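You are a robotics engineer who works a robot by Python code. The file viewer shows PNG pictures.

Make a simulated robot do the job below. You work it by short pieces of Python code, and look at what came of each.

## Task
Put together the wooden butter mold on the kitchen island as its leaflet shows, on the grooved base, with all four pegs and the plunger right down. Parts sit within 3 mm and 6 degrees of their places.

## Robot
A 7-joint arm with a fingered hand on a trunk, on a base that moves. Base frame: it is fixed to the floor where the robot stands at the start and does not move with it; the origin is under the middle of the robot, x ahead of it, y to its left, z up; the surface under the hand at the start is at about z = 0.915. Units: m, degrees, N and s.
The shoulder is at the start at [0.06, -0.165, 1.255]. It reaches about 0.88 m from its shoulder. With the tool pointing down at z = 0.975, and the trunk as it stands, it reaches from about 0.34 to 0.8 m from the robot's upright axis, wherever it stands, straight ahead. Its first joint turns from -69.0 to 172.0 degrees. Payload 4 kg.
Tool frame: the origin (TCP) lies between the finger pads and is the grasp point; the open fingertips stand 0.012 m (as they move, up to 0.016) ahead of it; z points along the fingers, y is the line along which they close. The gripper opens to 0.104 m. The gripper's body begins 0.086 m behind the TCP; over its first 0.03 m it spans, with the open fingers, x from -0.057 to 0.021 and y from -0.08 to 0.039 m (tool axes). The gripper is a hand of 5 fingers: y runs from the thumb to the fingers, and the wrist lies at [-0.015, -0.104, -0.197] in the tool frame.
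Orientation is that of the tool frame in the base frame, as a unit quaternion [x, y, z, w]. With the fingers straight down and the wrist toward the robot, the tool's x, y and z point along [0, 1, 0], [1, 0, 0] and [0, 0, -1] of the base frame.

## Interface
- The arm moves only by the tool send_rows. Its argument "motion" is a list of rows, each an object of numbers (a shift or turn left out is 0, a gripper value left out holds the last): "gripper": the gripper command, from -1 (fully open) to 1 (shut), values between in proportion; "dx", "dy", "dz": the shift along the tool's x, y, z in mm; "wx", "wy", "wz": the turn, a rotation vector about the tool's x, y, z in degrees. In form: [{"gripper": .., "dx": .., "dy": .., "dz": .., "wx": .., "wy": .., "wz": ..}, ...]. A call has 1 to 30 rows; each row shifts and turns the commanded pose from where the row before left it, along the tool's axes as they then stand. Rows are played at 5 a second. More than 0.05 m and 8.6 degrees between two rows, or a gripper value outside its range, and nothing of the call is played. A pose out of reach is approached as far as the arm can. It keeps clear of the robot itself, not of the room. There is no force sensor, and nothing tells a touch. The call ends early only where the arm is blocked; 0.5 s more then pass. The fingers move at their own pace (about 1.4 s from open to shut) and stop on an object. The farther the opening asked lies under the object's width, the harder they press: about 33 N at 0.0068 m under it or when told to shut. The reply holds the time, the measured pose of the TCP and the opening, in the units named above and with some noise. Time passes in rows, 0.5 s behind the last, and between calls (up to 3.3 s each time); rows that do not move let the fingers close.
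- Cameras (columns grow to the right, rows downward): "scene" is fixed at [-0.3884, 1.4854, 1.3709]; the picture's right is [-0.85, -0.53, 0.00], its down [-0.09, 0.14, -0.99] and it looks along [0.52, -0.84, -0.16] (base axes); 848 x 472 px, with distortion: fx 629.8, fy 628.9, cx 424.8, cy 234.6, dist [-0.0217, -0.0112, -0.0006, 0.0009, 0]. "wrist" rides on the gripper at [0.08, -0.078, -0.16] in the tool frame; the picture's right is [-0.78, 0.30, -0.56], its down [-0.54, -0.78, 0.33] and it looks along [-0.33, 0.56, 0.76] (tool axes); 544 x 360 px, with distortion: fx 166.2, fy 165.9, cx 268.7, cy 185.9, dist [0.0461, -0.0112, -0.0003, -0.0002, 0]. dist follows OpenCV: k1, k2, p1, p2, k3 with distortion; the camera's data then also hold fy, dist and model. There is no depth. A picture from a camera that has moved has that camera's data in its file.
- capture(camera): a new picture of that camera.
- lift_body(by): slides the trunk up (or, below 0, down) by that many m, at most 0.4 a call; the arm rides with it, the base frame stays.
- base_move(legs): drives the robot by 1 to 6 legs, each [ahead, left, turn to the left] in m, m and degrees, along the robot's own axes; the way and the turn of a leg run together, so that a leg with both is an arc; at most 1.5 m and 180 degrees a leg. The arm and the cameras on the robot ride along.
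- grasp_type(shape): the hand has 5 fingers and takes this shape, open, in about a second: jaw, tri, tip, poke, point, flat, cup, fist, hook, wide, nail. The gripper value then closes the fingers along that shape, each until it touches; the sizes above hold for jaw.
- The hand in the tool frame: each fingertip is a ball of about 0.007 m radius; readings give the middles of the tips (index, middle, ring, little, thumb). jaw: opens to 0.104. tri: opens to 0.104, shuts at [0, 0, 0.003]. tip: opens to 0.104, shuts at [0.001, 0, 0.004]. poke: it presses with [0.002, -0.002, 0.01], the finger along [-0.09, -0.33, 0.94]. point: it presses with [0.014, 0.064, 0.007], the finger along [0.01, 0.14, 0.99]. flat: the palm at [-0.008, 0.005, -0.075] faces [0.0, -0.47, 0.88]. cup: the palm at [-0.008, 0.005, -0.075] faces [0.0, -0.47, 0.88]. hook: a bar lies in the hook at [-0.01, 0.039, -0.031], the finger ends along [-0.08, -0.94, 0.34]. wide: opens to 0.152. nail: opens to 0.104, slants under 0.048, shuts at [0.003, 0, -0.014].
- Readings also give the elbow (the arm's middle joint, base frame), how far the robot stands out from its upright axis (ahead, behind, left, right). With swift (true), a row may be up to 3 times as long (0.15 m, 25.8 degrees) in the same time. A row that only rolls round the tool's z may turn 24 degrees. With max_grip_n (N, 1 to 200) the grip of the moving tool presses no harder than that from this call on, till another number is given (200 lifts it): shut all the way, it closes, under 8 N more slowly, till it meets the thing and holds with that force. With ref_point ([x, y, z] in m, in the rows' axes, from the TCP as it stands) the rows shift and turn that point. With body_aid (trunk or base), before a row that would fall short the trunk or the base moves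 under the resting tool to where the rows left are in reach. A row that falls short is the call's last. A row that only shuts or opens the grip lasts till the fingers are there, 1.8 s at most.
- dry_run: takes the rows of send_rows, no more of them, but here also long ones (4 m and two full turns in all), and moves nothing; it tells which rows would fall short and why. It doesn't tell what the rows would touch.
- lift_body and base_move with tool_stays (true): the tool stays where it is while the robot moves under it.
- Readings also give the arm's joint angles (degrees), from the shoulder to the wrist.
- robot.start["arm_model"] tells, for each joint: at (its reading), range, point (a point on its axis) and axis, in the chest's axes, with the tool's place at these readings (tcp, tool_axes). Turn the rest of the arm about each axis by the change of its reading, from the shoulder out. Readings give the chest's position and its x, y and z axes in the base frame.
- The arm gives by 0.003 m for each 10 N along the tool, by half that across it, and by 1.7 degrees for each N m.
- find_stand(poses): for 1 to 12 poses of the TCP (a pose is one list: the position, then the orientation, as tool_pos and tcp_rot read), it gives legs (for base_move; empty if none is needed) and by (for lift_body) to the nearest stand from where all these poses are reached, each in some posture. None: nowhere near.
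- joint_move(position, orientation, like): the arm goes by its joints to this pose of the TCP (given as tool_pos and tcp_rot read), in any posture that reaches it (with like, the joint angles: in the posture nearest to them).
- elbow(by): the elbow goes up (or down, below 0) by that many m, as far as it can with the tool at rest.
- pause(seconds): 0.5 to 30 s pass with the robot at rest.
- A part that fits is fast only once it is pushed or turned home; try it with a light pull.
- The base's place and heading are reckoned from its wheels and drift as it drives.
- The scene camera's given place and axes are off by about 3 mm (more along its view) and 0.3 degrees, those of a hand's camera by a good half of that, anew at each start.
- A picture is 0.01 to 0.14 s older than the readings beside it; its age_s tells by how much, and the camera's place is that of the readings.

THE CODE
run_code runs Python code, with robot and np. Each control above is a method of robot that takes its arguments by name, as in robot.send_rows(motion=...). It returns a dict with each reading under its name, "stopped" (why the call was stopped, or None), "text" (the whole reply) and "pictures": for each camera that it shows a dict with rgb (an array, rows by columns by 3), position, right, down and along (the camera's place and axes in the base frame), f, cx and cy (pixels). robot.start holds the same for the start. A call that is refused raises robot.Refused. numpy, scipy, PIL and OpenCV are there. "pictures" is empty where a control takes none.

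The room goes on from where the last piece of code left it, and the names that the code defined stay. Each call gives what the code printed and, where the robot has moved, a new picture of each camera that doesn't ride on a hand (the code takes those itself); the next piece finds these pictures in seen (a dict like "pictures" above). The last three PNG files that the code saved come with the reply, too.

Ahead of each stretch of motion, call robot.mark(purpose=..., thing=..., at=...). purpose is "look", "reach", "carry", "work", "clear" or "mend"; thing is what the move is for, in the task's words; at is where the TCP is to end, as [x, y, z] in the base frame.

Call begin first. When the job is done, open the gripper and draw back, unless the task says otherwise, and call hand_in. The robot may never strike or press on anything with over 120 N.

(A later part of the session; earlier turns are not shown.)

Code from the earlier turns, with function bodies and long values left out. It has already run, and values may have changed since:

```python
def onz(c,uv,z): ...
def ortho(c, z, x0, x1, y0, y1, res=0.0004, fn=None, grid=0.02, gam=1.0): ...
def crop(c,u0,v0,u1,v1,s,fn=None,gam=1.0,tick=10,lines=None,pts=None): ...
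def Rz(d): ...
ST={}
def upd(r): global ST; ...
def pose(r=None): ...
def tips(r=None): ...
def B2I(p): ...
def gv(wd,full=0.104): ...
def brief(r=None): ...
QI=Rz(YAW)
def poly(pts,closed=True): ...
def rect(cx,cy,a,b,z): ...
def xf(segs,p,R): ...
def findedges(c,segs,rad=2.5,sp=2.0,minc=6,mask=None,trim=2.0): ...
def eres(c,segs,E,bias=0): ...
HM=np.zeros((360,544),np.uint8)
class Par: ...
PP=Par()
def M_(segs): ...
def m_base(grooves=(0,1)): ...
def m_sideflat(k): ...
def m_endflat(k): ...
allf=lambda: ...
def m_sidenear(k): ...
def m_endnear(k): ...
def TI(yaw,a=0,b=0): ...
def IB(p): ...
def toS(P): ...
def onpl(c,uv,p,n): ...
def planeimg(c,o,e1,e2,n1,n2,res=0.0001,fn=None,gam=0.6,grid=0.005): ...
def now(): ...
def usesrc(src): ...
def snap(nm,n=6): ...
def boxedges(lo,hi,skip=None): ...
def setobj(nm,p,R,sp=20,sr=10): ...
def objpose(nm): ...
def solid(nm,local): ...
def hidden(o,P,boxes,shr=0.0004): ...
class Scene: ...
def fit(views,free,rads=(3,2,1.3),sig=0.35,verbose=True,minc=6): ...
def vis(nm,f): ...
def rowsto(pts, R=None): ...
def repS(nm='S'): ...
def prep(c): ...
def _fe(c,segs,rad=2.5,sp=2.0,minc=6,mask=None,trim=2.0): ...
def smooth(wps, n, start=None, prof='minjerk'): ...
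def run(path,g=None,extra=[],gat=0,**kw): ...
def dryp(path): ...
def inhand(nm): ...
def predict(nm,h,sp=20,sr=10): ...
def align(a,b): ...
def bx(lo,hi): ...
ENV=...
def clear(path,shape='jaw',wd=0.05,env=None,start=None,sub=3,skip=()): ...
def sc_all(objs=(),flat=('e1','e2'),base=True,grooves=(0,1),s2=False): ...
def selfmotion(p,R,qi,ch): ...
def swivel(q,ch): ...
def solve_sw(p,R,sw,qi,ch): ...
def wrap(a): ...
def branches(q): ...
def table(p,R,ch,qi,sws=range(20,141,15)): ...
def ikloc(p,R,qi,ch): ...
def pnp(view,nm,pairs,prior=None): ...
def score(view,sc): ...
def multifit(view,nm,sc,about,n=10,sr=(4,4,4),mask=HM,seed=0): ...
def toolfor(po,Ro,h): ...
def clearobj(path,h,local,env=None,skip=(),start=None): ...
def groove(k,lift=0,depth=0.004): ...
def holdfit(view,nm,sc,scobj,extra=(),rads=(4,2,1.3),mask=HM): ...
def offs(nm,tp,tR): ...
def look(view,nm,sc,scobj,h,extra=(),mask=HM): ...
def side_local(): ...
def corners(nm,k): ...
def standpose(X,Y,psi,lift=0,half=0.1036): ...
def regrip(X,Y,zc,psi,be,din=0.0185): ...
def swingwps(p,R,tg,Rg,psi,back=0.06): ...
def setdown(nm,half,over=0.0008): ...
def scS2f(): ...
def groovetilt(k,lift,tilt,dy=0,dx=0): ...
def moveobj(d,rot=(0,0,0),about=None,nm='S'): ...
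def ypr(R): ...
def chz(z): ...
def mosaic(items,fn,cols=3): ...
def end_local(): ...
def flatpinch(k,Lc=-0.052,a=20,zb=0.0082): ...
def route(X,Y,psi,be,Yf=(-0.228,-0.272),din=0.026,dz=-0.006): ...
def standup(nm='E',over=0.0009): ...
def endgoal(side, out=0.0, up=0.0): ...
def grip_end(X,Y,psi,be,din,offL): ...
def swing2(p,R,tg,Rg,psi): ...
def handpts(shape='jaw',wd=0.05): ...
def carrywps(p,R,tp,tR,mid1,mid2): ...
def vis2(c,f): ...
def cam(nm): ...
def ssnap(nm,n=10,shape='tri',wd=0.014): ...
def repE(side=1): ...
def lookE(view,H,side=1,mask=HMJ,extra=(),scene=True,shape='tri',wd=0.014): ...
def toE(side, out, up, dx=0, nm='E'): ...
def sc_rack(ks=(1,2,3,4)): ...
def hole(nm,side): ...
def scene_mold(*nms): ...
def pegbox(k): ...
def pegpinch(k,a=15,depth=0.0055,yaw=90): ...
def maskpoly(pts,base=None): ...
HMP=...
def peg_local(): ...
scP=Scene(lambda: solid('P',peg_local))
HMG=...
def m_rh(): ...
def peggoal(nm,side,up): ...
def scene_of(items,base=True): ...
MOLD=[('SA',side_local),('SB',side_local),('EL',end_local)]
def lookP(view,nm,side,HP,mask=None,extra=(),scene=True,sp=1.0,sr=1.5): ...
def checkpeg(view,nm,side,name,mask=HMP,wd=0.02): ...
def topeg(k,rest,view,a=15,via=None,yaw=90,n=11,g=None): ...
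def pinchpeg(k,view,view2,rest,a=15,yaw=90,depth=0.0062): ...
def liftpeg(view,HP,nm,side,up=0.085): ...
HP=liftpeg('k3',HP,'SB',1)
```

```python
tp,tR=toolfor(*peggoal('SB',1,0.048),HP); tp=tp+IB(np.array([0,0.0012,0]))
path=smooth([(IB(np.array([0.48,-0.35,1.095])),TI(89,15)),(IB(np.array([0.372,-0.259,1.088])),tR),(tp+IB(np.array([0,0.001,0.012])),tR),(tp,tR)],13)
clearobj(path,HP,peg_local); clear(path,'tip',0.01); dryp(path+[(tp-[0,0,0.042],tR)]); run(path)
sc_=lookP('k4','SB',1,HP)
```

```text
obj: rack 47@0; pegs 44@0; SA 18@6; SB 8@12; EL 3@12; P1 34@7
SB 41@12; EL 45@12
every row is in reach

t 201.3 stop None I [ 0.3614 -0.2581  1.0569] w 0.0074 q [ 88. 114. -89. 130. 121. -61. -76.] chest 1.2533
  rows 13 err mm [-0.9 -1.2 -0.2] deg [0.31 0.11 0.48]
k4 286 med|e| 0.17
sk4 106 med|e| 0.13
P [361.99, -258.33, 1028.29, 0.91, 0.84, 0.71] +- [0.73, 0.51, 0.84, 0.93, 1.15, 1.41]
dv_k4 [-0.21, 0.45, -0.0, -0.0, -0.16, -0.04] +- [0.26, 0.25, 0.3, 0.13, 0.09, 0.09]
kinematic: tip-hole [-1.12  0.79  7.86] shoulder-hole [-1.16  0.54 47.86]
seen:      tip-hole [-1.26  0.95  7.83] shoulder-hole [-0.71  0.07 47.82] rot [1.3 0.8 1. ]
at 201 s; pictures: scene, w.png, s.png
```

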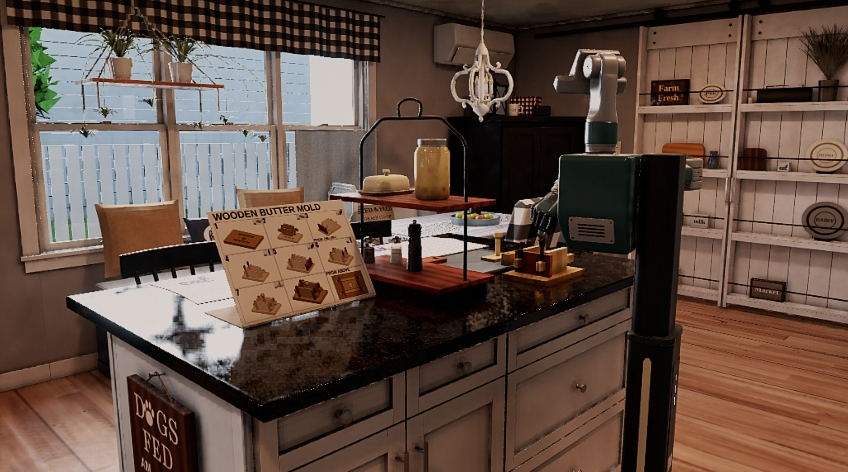

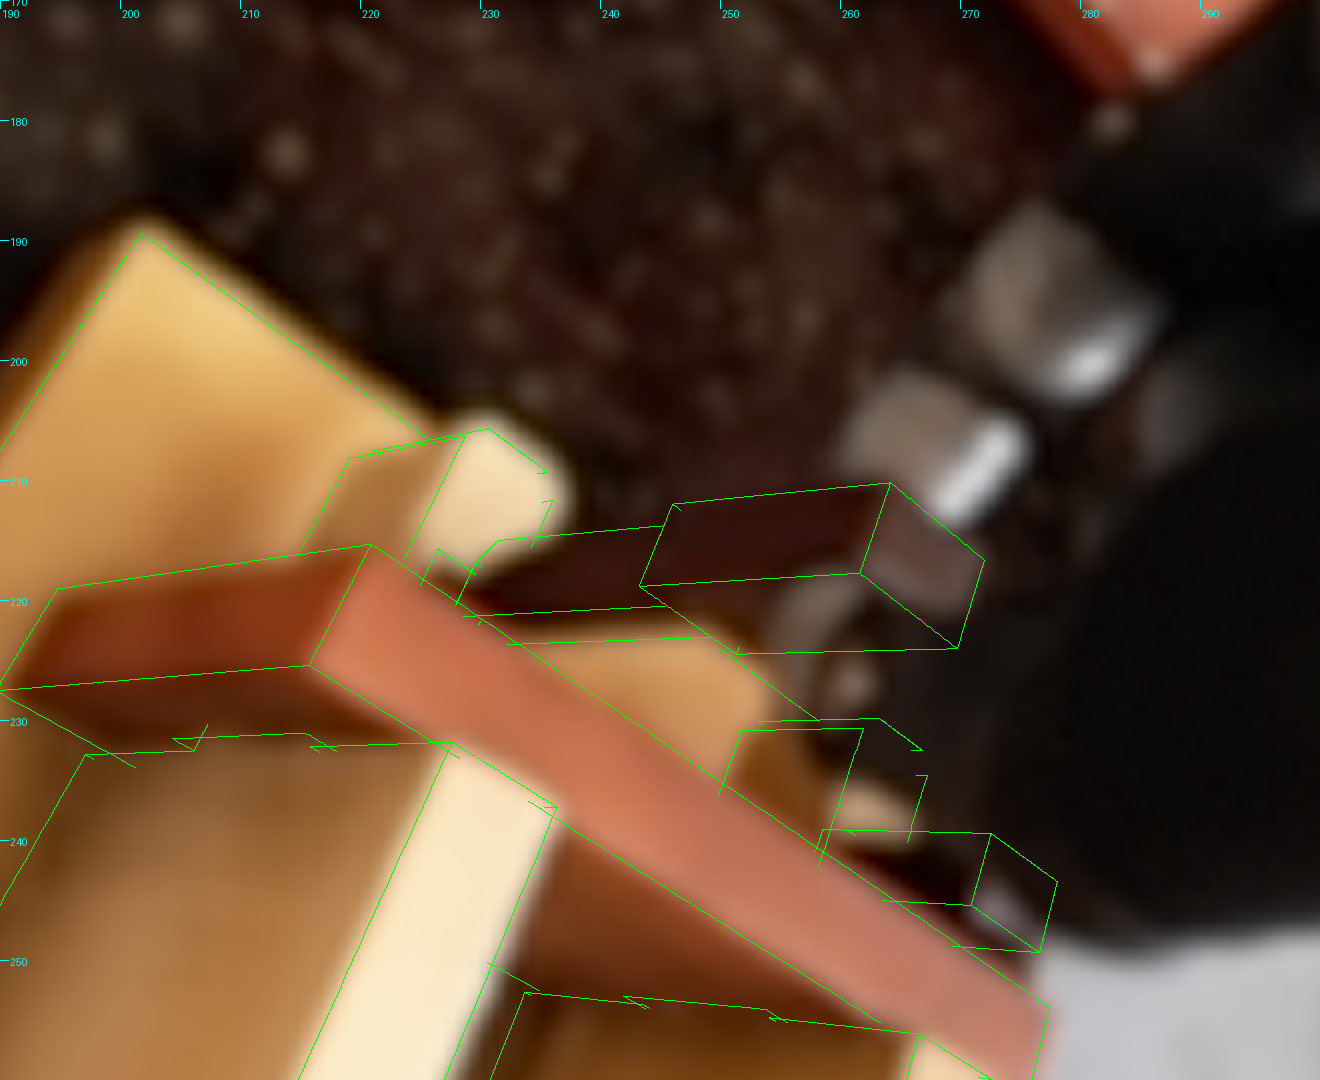

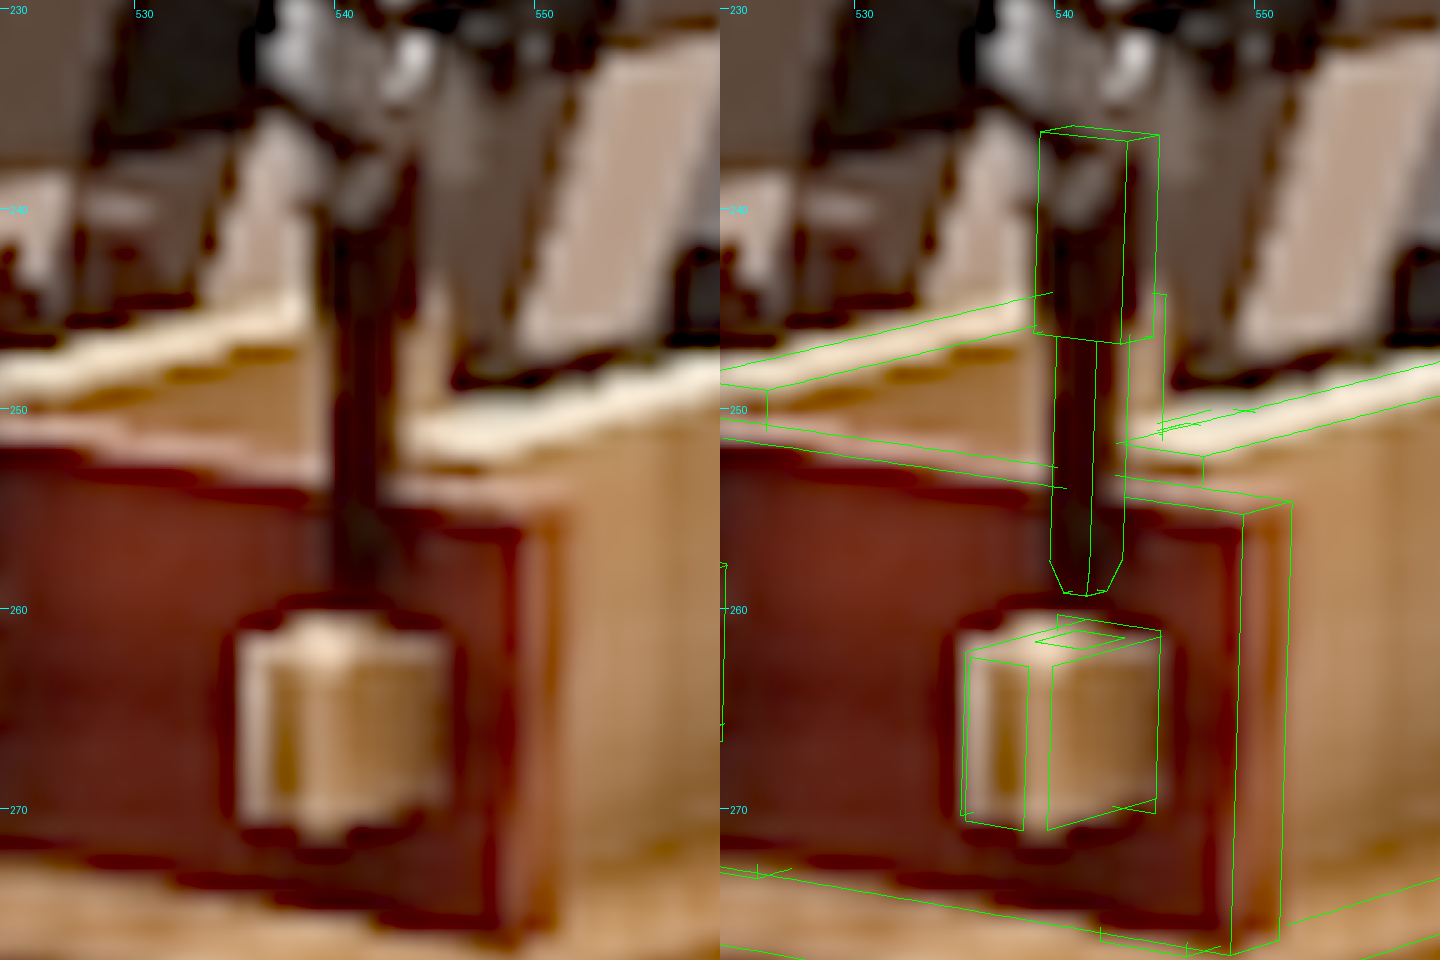

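```python
p,R=pose(); robot.mark(purpose='work',thing='second peg into its hole',at=(p-[0,0,0.042]).tolist())
d=np.array([0.0006,-0.0014,0])
run(smooth([(p+IB(d+[0,0,-0.004]),R),(p+IB(d+[0,0,-0.021]),R)],6))
sc_=lookP('k5','SB',1,HP)
```

```text
t 202.7 stop None I [ 0.3608 -0.2599  1.0343] w 0.0074 q [ 89. 114. -94. 130. 119. -59. -78.] chest 1.2546
  rows 6 err mm [-1.2 -0.3 -1.6] deg [-0.13 -0.01  0.1 ]
k5 228 med|e| 0.12
sk5 111 med|e| 0.13
P [361.48, -259.48, 1006.05, 0.5, 1.01, 0.14] +- [0.58, 0.44, 0.77, 0.83, 1.12, 1.49]
dv_k5 [0.8, 0.29, 0.26, -0.01, -0.15, -0.11] +- [0.23, 0.19, 0.26, 0.12, 0.1, 0.09]
kinematic: tip-hole [ -0.68  -1.1  -14.52] shoulder-hole [-0.73 -1.25 25.48]
seen:      tip-hole [ -1.88  -0.58 -14.41] shoulder-hole [-1.21 -1.08 25.58] rot [0.7 1.  0.4]
at 203 s; pictures: scene, w.png, s.png
```

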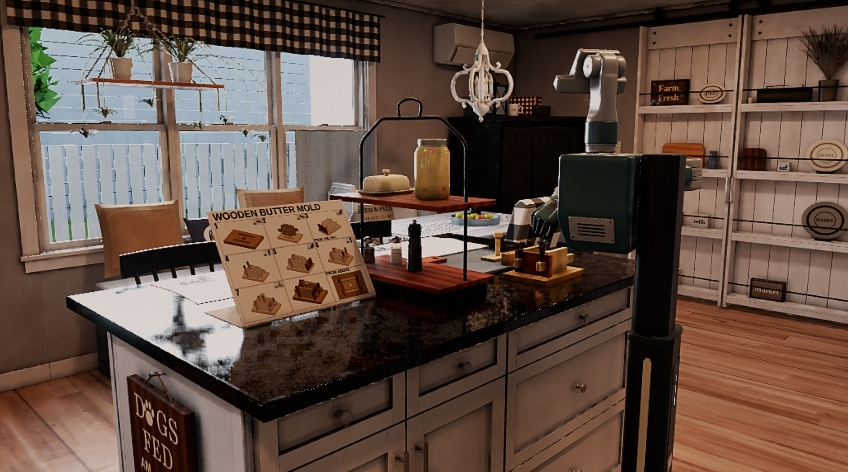

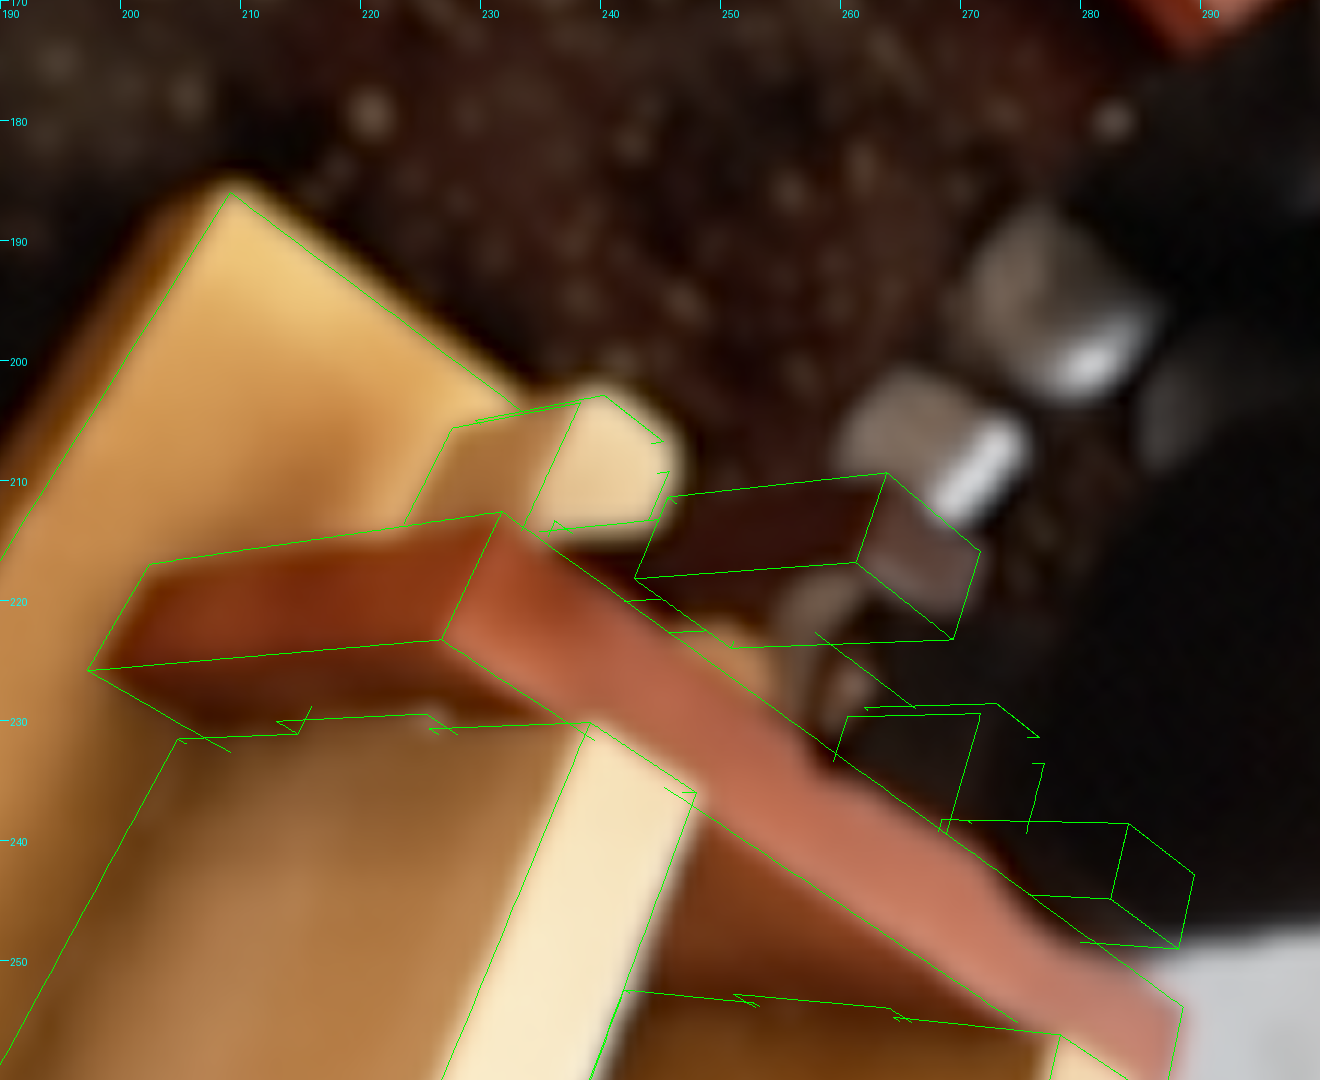

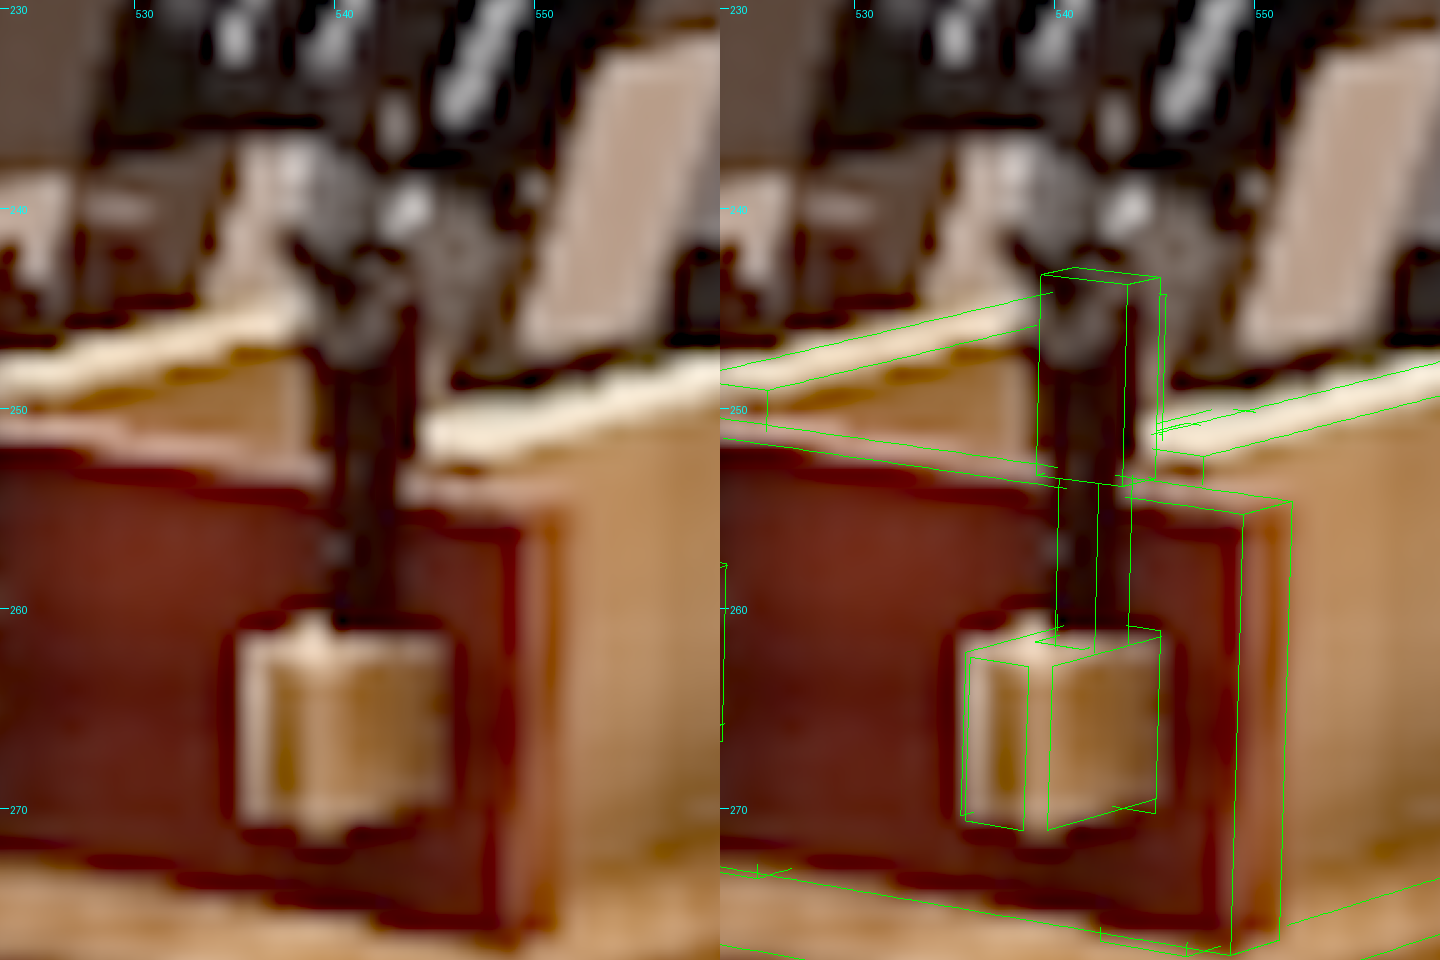

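```python
p,R=pose(); path=smooth([(p+IB(np.array([0.0007,0.0006,-0.018])),R)],5); clear(path,'tip',0.02,skip=('base','counter'))
upd(robot.send_rows(motion=rowsto(path)+[{},{'gripper':gv(0.02)},{}])); brief(); print(B2I(tips())[[0,4]].round(4))
checkpeg('k6','SB',1,'P2')
```

```text
SA 55@4; SB -0@4[0.0, -0.017, 0.003]; EL 4@4[0.0, -0.017, 0.003]; P1 48@4
t 205.6 stop None I [ 0.3625 -0.2582  1.0179] w 0.0211 q [ 88. 113. -97. 130. 118. -56. -80.] chest 1.2545
[[ 0.3632 -0.2416  1.0143]
 [ 0.3625 -0.2747  1.0161]]
k6 218 med|e| 0.15
sk6 107 med|e| 0.13
P2 [362.49, -258.38, 978.34, 0.18, 0.01, 0.08] +- [0.54, 0.46, 1.06, 0.87, 0.95, 0.98]
dv_k6 [-0.28, 0.23, -1.04, -0.06, -0.03, -0.23] +- [0.22, 0.18, 0.24, 0.12, 0.09, 0.11]
shoulder-hole [-0.21  0.01 -2.13]
at 206 s; pictures: scene, w.png, s.png
```

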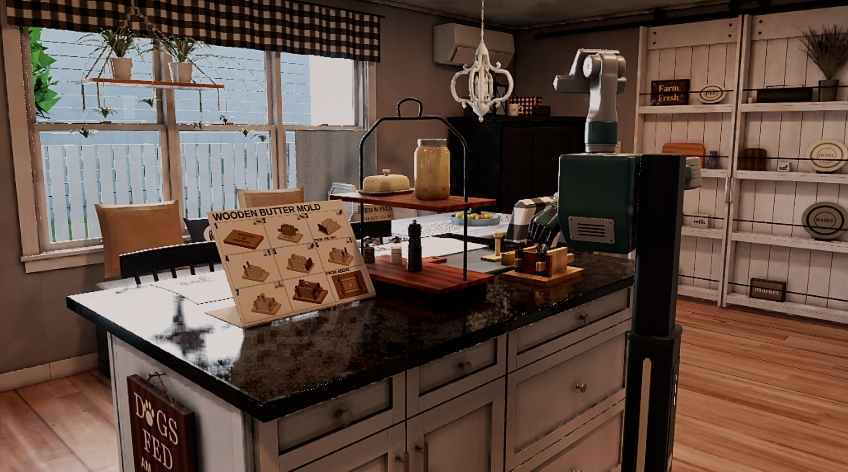

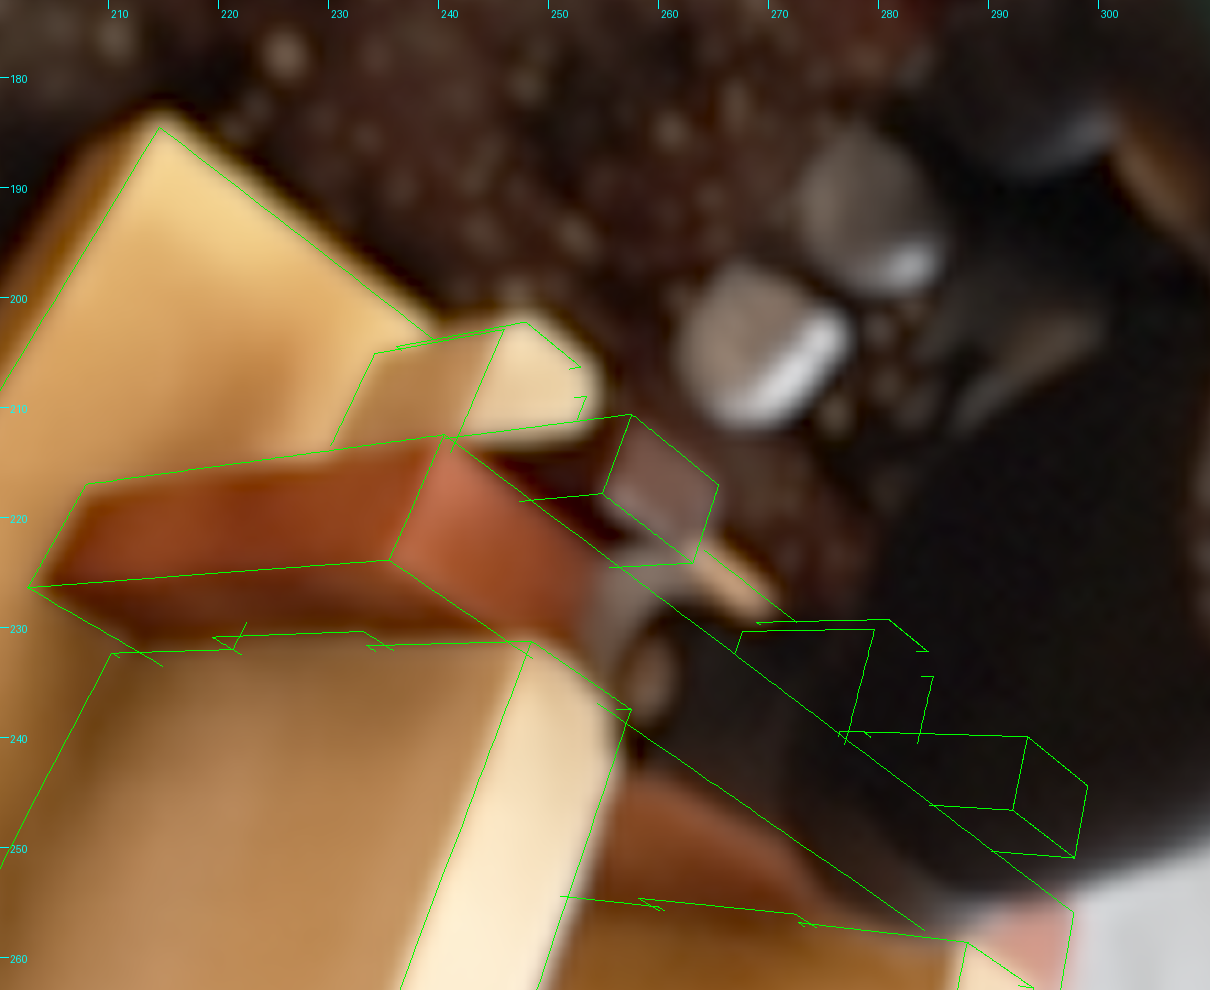

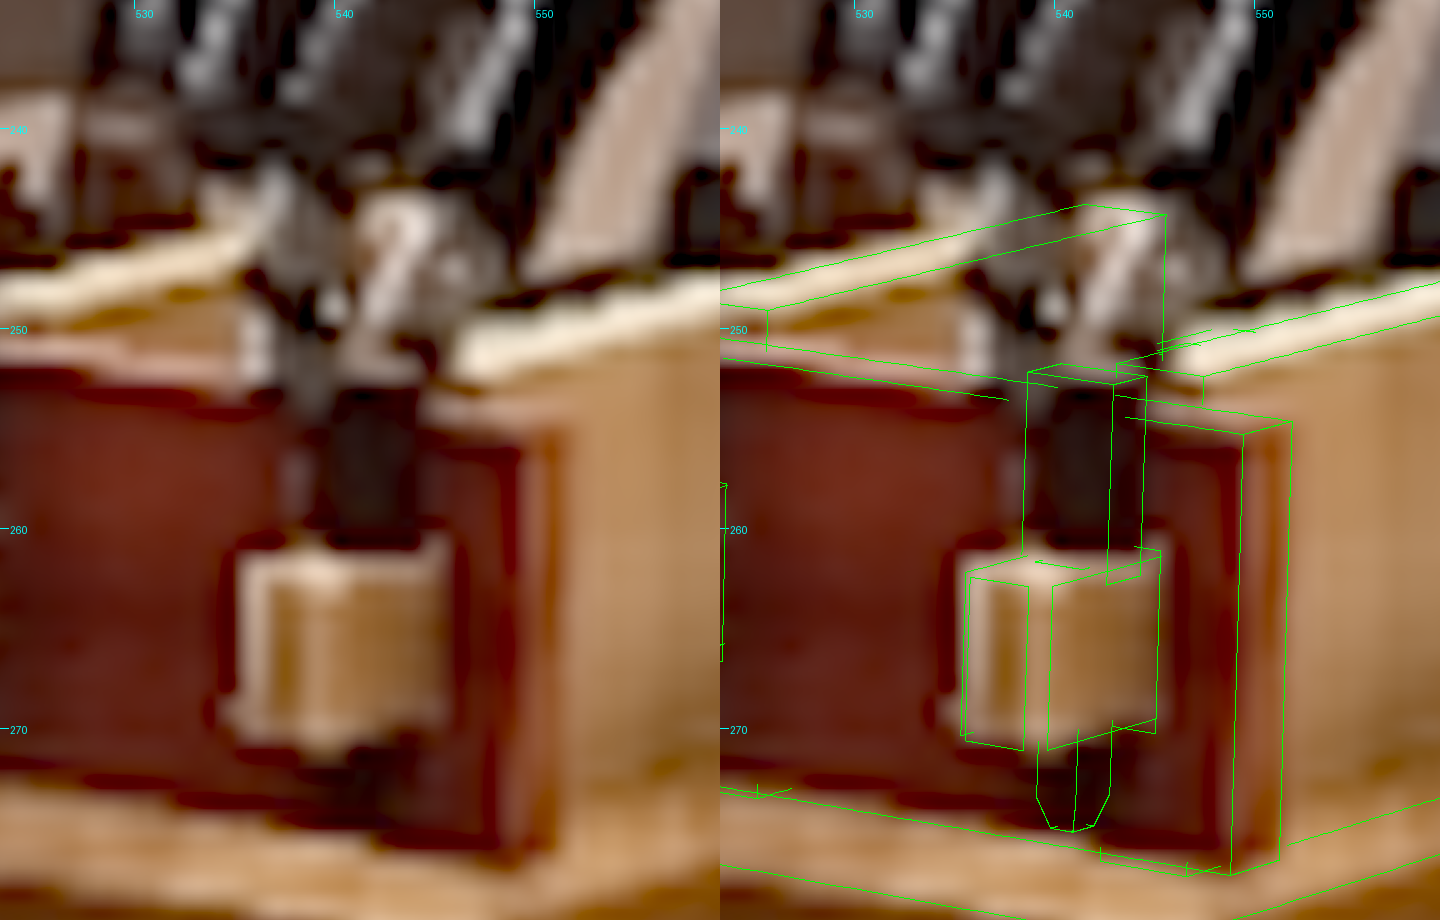

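```python
for k in ('P1','P2'): PP.v[k][2]=979.5
MOLD.append(('P2',peg_local)); ENV['P2']=solid('P2',peg_local)[1]
x,y,w=PP['e2']; mort=np.array([x,y,0])/1000+Rz(w)@[0,-0.0398,0]; Rh=TI(w,10)
def at_index(ball,R,yi=0.047): return IB(ball)-R@[0.0003,yi,0.004]
hk=at_index(mort+[0,0,0.9315],Rh); print(mort,B2I(hk))
p,R=pose()
path=smooth([(p+[0,0,0.025],R),(IB(np.array([0.46,-0.275,1.062])),TI(62,13)),(IB(np.array([0.66,-0.272,1.02])),TI(12,10)),(hk+[0,0,0.026],Rh)],18)
clear(path[2:],'tip',0.08,start=path[1]); dryp(path+[(hk,Rh)]); print(max(np.linalg.norm([r['wx'],r['wy'],r['wz']]) for r in rowsto(path)))
robot.mark(purpose='reach',thing='second end board',at=hk.tolist())
run(path,g=gv(0.08),gat=4); print(np.round(np.array(ST['fingertips'])*1000,1)[[0,4]])
snap('m1'); PP.add('dv_m1',[0]*6,[1.5,1.5,1.5,.15,.15,.15]); scf2=sc_all(flat=('e2',),base=False)
fit({'m1':(scf2,HM)},['dv_m1'],rads=(3,2,1.3),verbose=2)
crop(cam('m1'),150,90,340,290,6.5,'w.png',gam=0.7,lines=vis('m1',scf2),tick=20,pts=list(B2I(tips())[[0,4]]))
```

```text
[ 0.79665475 -0.25641654  0.        ] [ 0.749718   -0.25394641  0.93549133]
counter 37@15; tray 29@15; shelf2 51@14; SA 44@4; e2 16@15; SB 27@0; EL 40@0; P1 47@3; P2 46@0
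every row is in reach

6.765294598167917
t 210.5 stop None I [ 0.7491 -0.2548  0.9621] w 0.081 q [ 79.  51. -89.  69.  54. -55.  40.] chest 1.2581
  rows 18 err mm [-0.6 -0.8  0.6] deg [-0.45 -0.01  0.02]
[[  0.1  46.9   3.6]
 [  0.2 -48.7   3. ]]
m1 105 med|e| 0.08
dv_m1 [-0.38, -0.95, -0.13, -0.01, -0.09, 0.04] +- [0.28, 0.19, 0.47, 0.14, 0.14, 0.11]
at 211 s; pictures: scene, w.png
```

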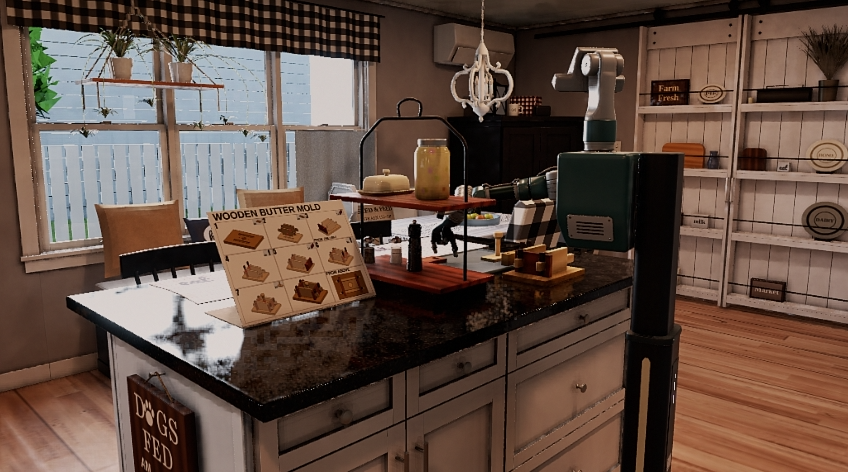

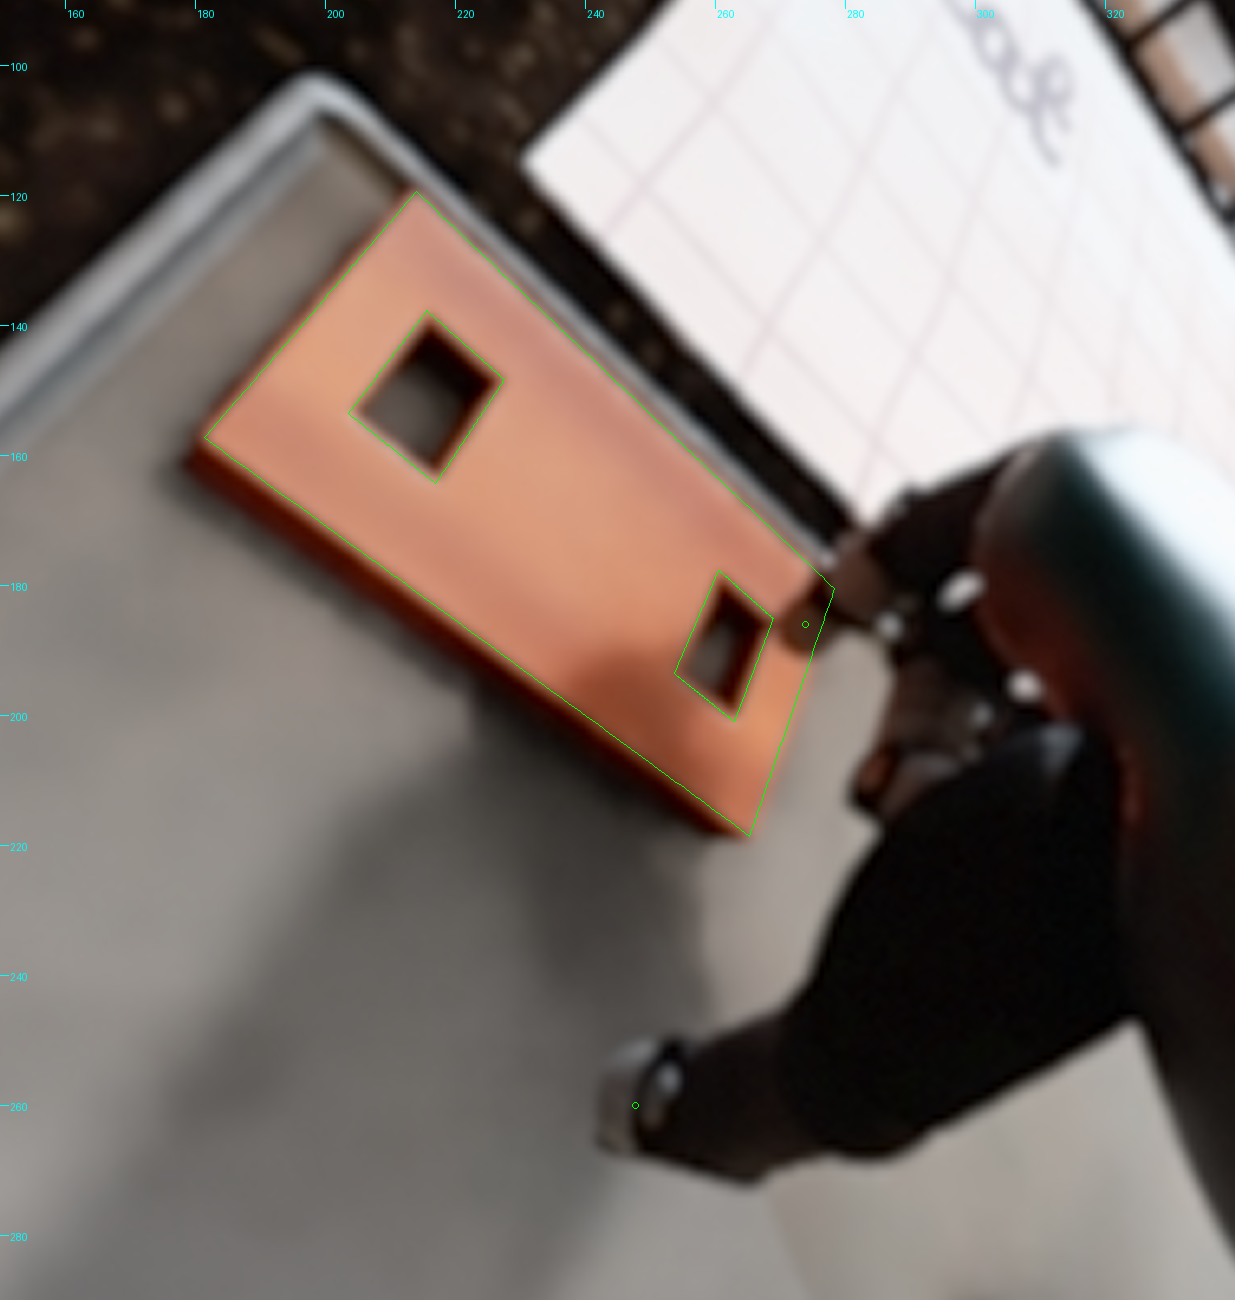

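```python
hk=at_index(mort+[-0.002,0,0.9320],Rh)-PP['dv_m1'][:3]/1000*0.7
u=Rz(-6)@[-1,0,0]; e_=hk+IB(u*0.027)
path=smooth([(hk,Rh)],4)+[(hk,Rh)]+smooth([(e_,Rh)],6,start=(hk,Rh))+smooth([(e_+IB(np.array([0.004,0,0.009])),Rh),(e_+IB(np.array([0.012,-0.002,0.019])),Rh)],3,start=(e_,Rh))
robot.mark(purpose='work',thing='pull second end board away from the rim',at=e_.tolist())
run(path)
snap('m2'); PP.add('dv_m2',[0]*6,[.4,.4,.4,.05,.05,.05])
crop(cam('m2'),150,90,340,290,6.5,'w.png',gam=0.7,lines=vis('m2',scf2),tick=10,pts=list(B2I(tips())[[0,4]]))
```

```text
t 213.7 stop None I [ 0.7319 -0.2537  0.9547] w 0.081 q [ 78.  54. -90.  74.  52. -56.  44.] chest 1.2585
  rows 14 err mm [-1.1 -1.3 -0.4] deg [-0.03 -0.23 -0.03]
at 214 s; pictures: scene, w.png
```

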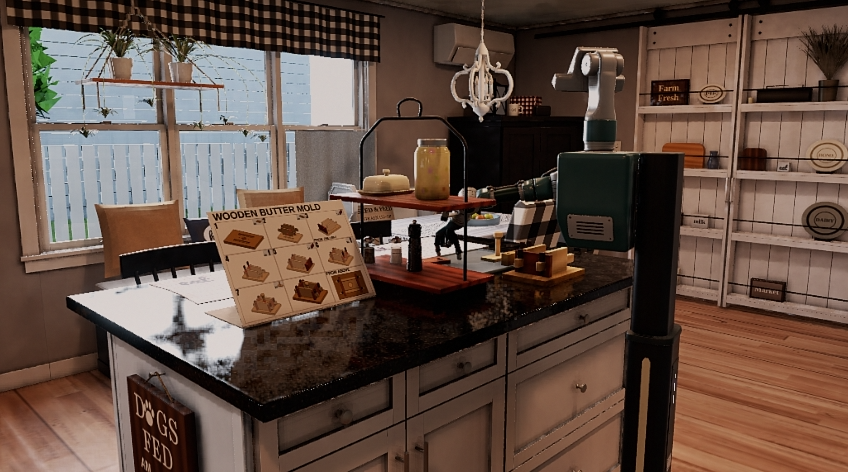

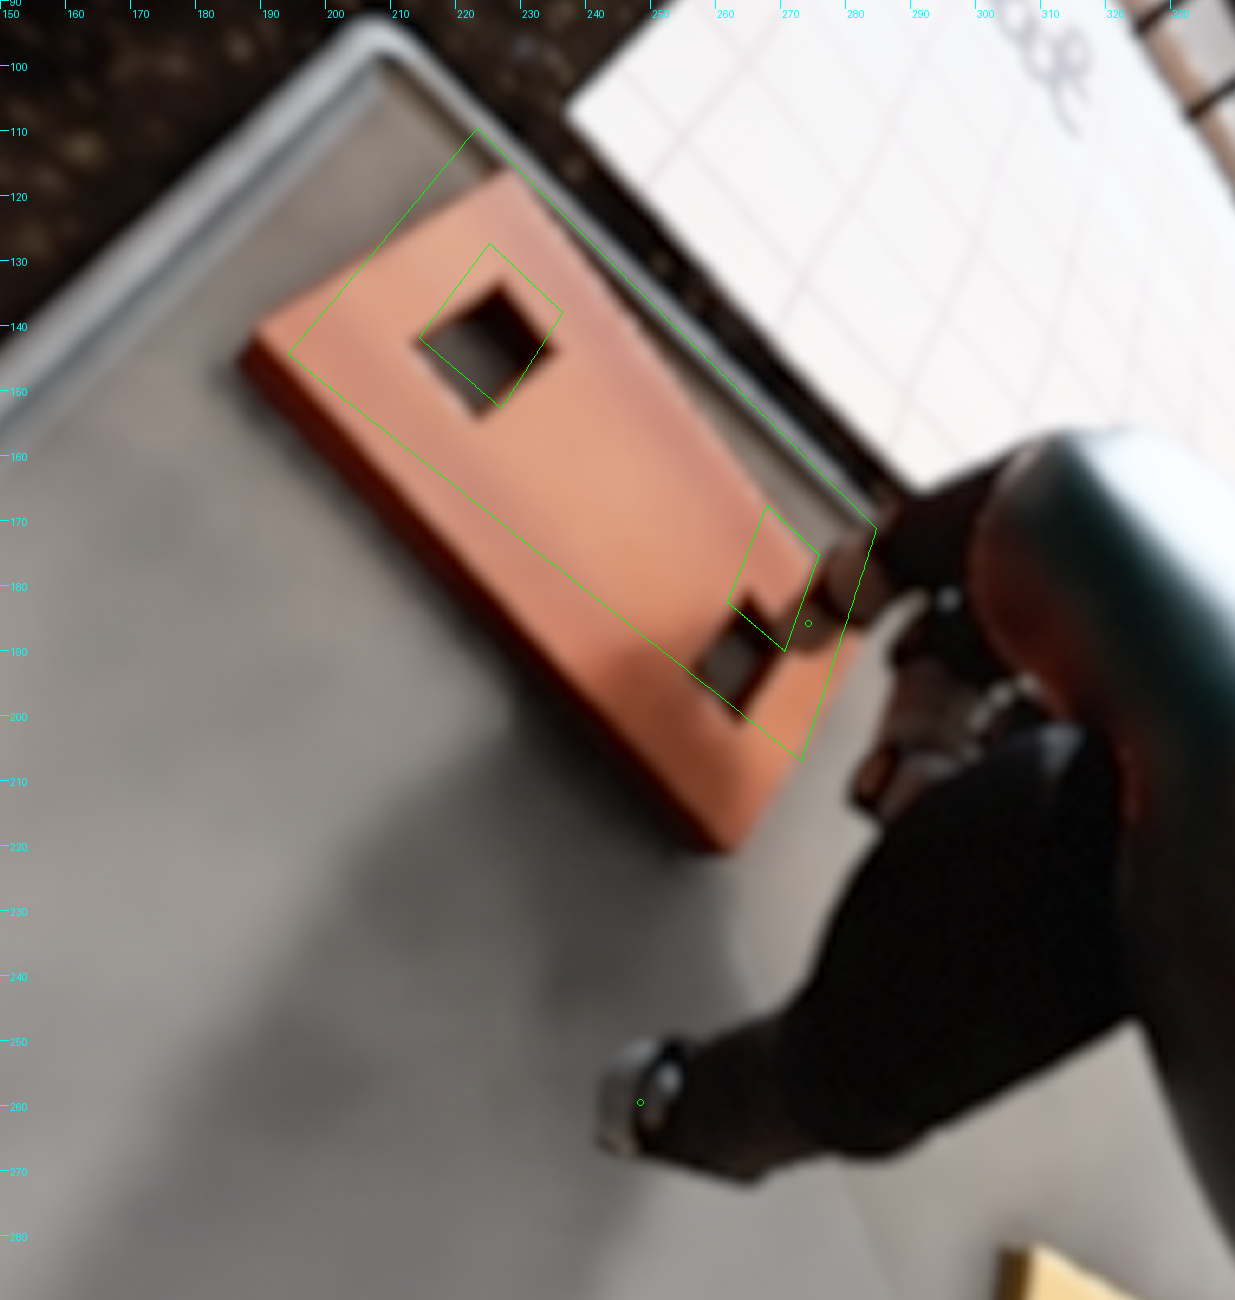

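```python
c=cam('m2'); z=PP['ze'][0]/1000
A_,B_,C_=[onz(c,np.array(u),z) for u in ((189,140.3),(228,116.3),(262.5,221))]; ctr=(B_+C_)/2; w=np.degrees(np.arctan2(-(A_-C_)[0],(A_-C_)[1])); print(ctr,w)
PP.add('e2',[ctr[0]*1000,ctr[1]*1000,w],[3,3,3]); fit({'m2':(scf2,HM)},['e2'],rads=(3,2,1.3))
ENV['e2']=[(np.array([*PP['e2'][:2]/1000,0.9278]),np.array([0.0346,0.0631,0.007]),Rz(PP['e2'][2]))]
ENV['rim']=[(np.array([0.841,-0.23,0.925]),np.array([0.0035,0.1,0.004]),Rz(-2.4))]
pk,Rk=flatpinch('e2',a=10,zb=0.0086); print(B2I(pk),B2I(pk+Rk@[0,0.047,0.004]))
path=smooth([(pk+IB(np.array([-0.004,0,0.02])),Rk),(pk,Rk)],7); clear(path,'tip',0.082); dryp(path)
ortho(cam('m2'),0.928,0.73,0.87,-0.31,-0.12,0.0002,'c.png',0.02,0.7)
```

```text
[ 0.78359874 -0.2154679   0.9348466 ] -15.029823046222267
m2 99 med|e| 0.06
e2 [784.55, -216.55, -14.98] +- [0.11, 0.09, 0.16]
[ 0.77127839 -0.26616172  0.93304379] [ 0.81650261 -0.2789778   0.92910456]
counter 8@6[0.0, 0.048, 0.004]; tray 0@6[0.0, 0.048, 0.004]; shelf2 55@0; e2 3@6[0.0, -0.046, -0.006]; rim 11@6[0.0, 0.048, 0.004]
every row is in reach
at 214 s; pictures: scene, c.png
```

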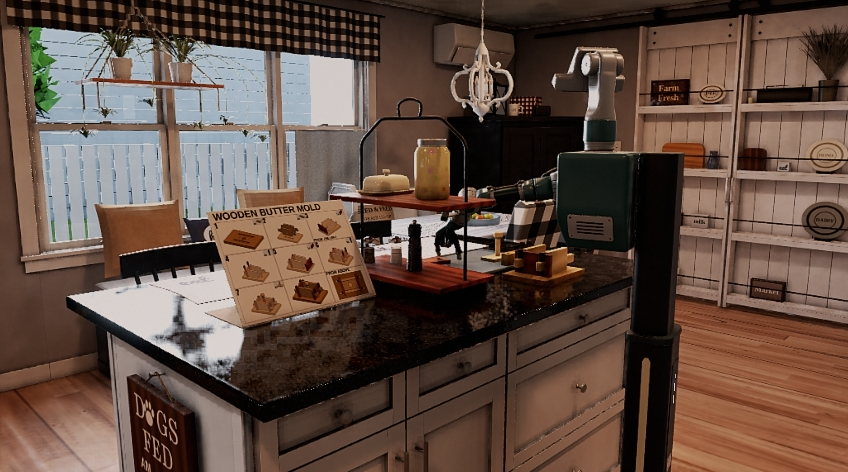

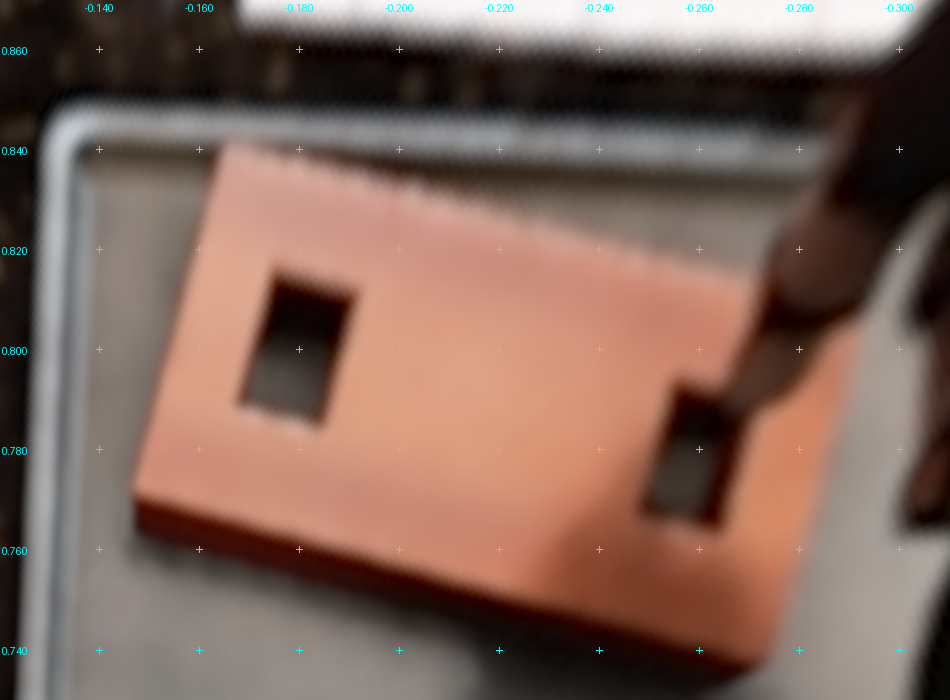

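```python
path=smooth([(pk+IB(np.array([-0.001,0,0.019])),Rk),(pk,Rk)],8)
robot.mark(purpose='reach',thing='second end board',at=pk.tolist())
run(path,g=gv(0.085)); print(B2I(tips())[[0,4]].round(4))
upd(robot.send_rows(motion=[{'gripper':1.0},{}],max_grip_n=5)); brief(); print(B2I(tips())[[0,4]].round(4))
snap('m3'); PP.add('dv_m3',[0]*6,[.4,.4,.4,.05,.05,.05])
crop(cam('m3'),130,90,340,290,6,'w.png',gam=0.7,lines=vis('m3',scf2),tick=10,pts=list(B2I(tips())[[0,4]]))
```

```text
t 215.6 stop None I [ 0.772  -0.2661  0.932 ] w 0.0859 q [ 77.  44. -89.  56.  52. -57.  48.] chest 1.2585
  rows 8 err mm [ 0.7  0.1 -1. ] deg [0.19 0.08 0.09]
[[ 0.8195 -0.2791  0.9281]
 [ 0.7229 -0.2534  0.9298]]
t 217.1 stop None I [ 0.7727 -0.2665  0.9325] w 0.0654 q [ 77.  44. -89.  56.  52. -57.  48.] chest 1.2585
[[ 0.8107 -0.2779  0.929 ]
 [ 0.7321 -0.2567  0.9297]]
at 217 s; pictures: scene, w.png
```

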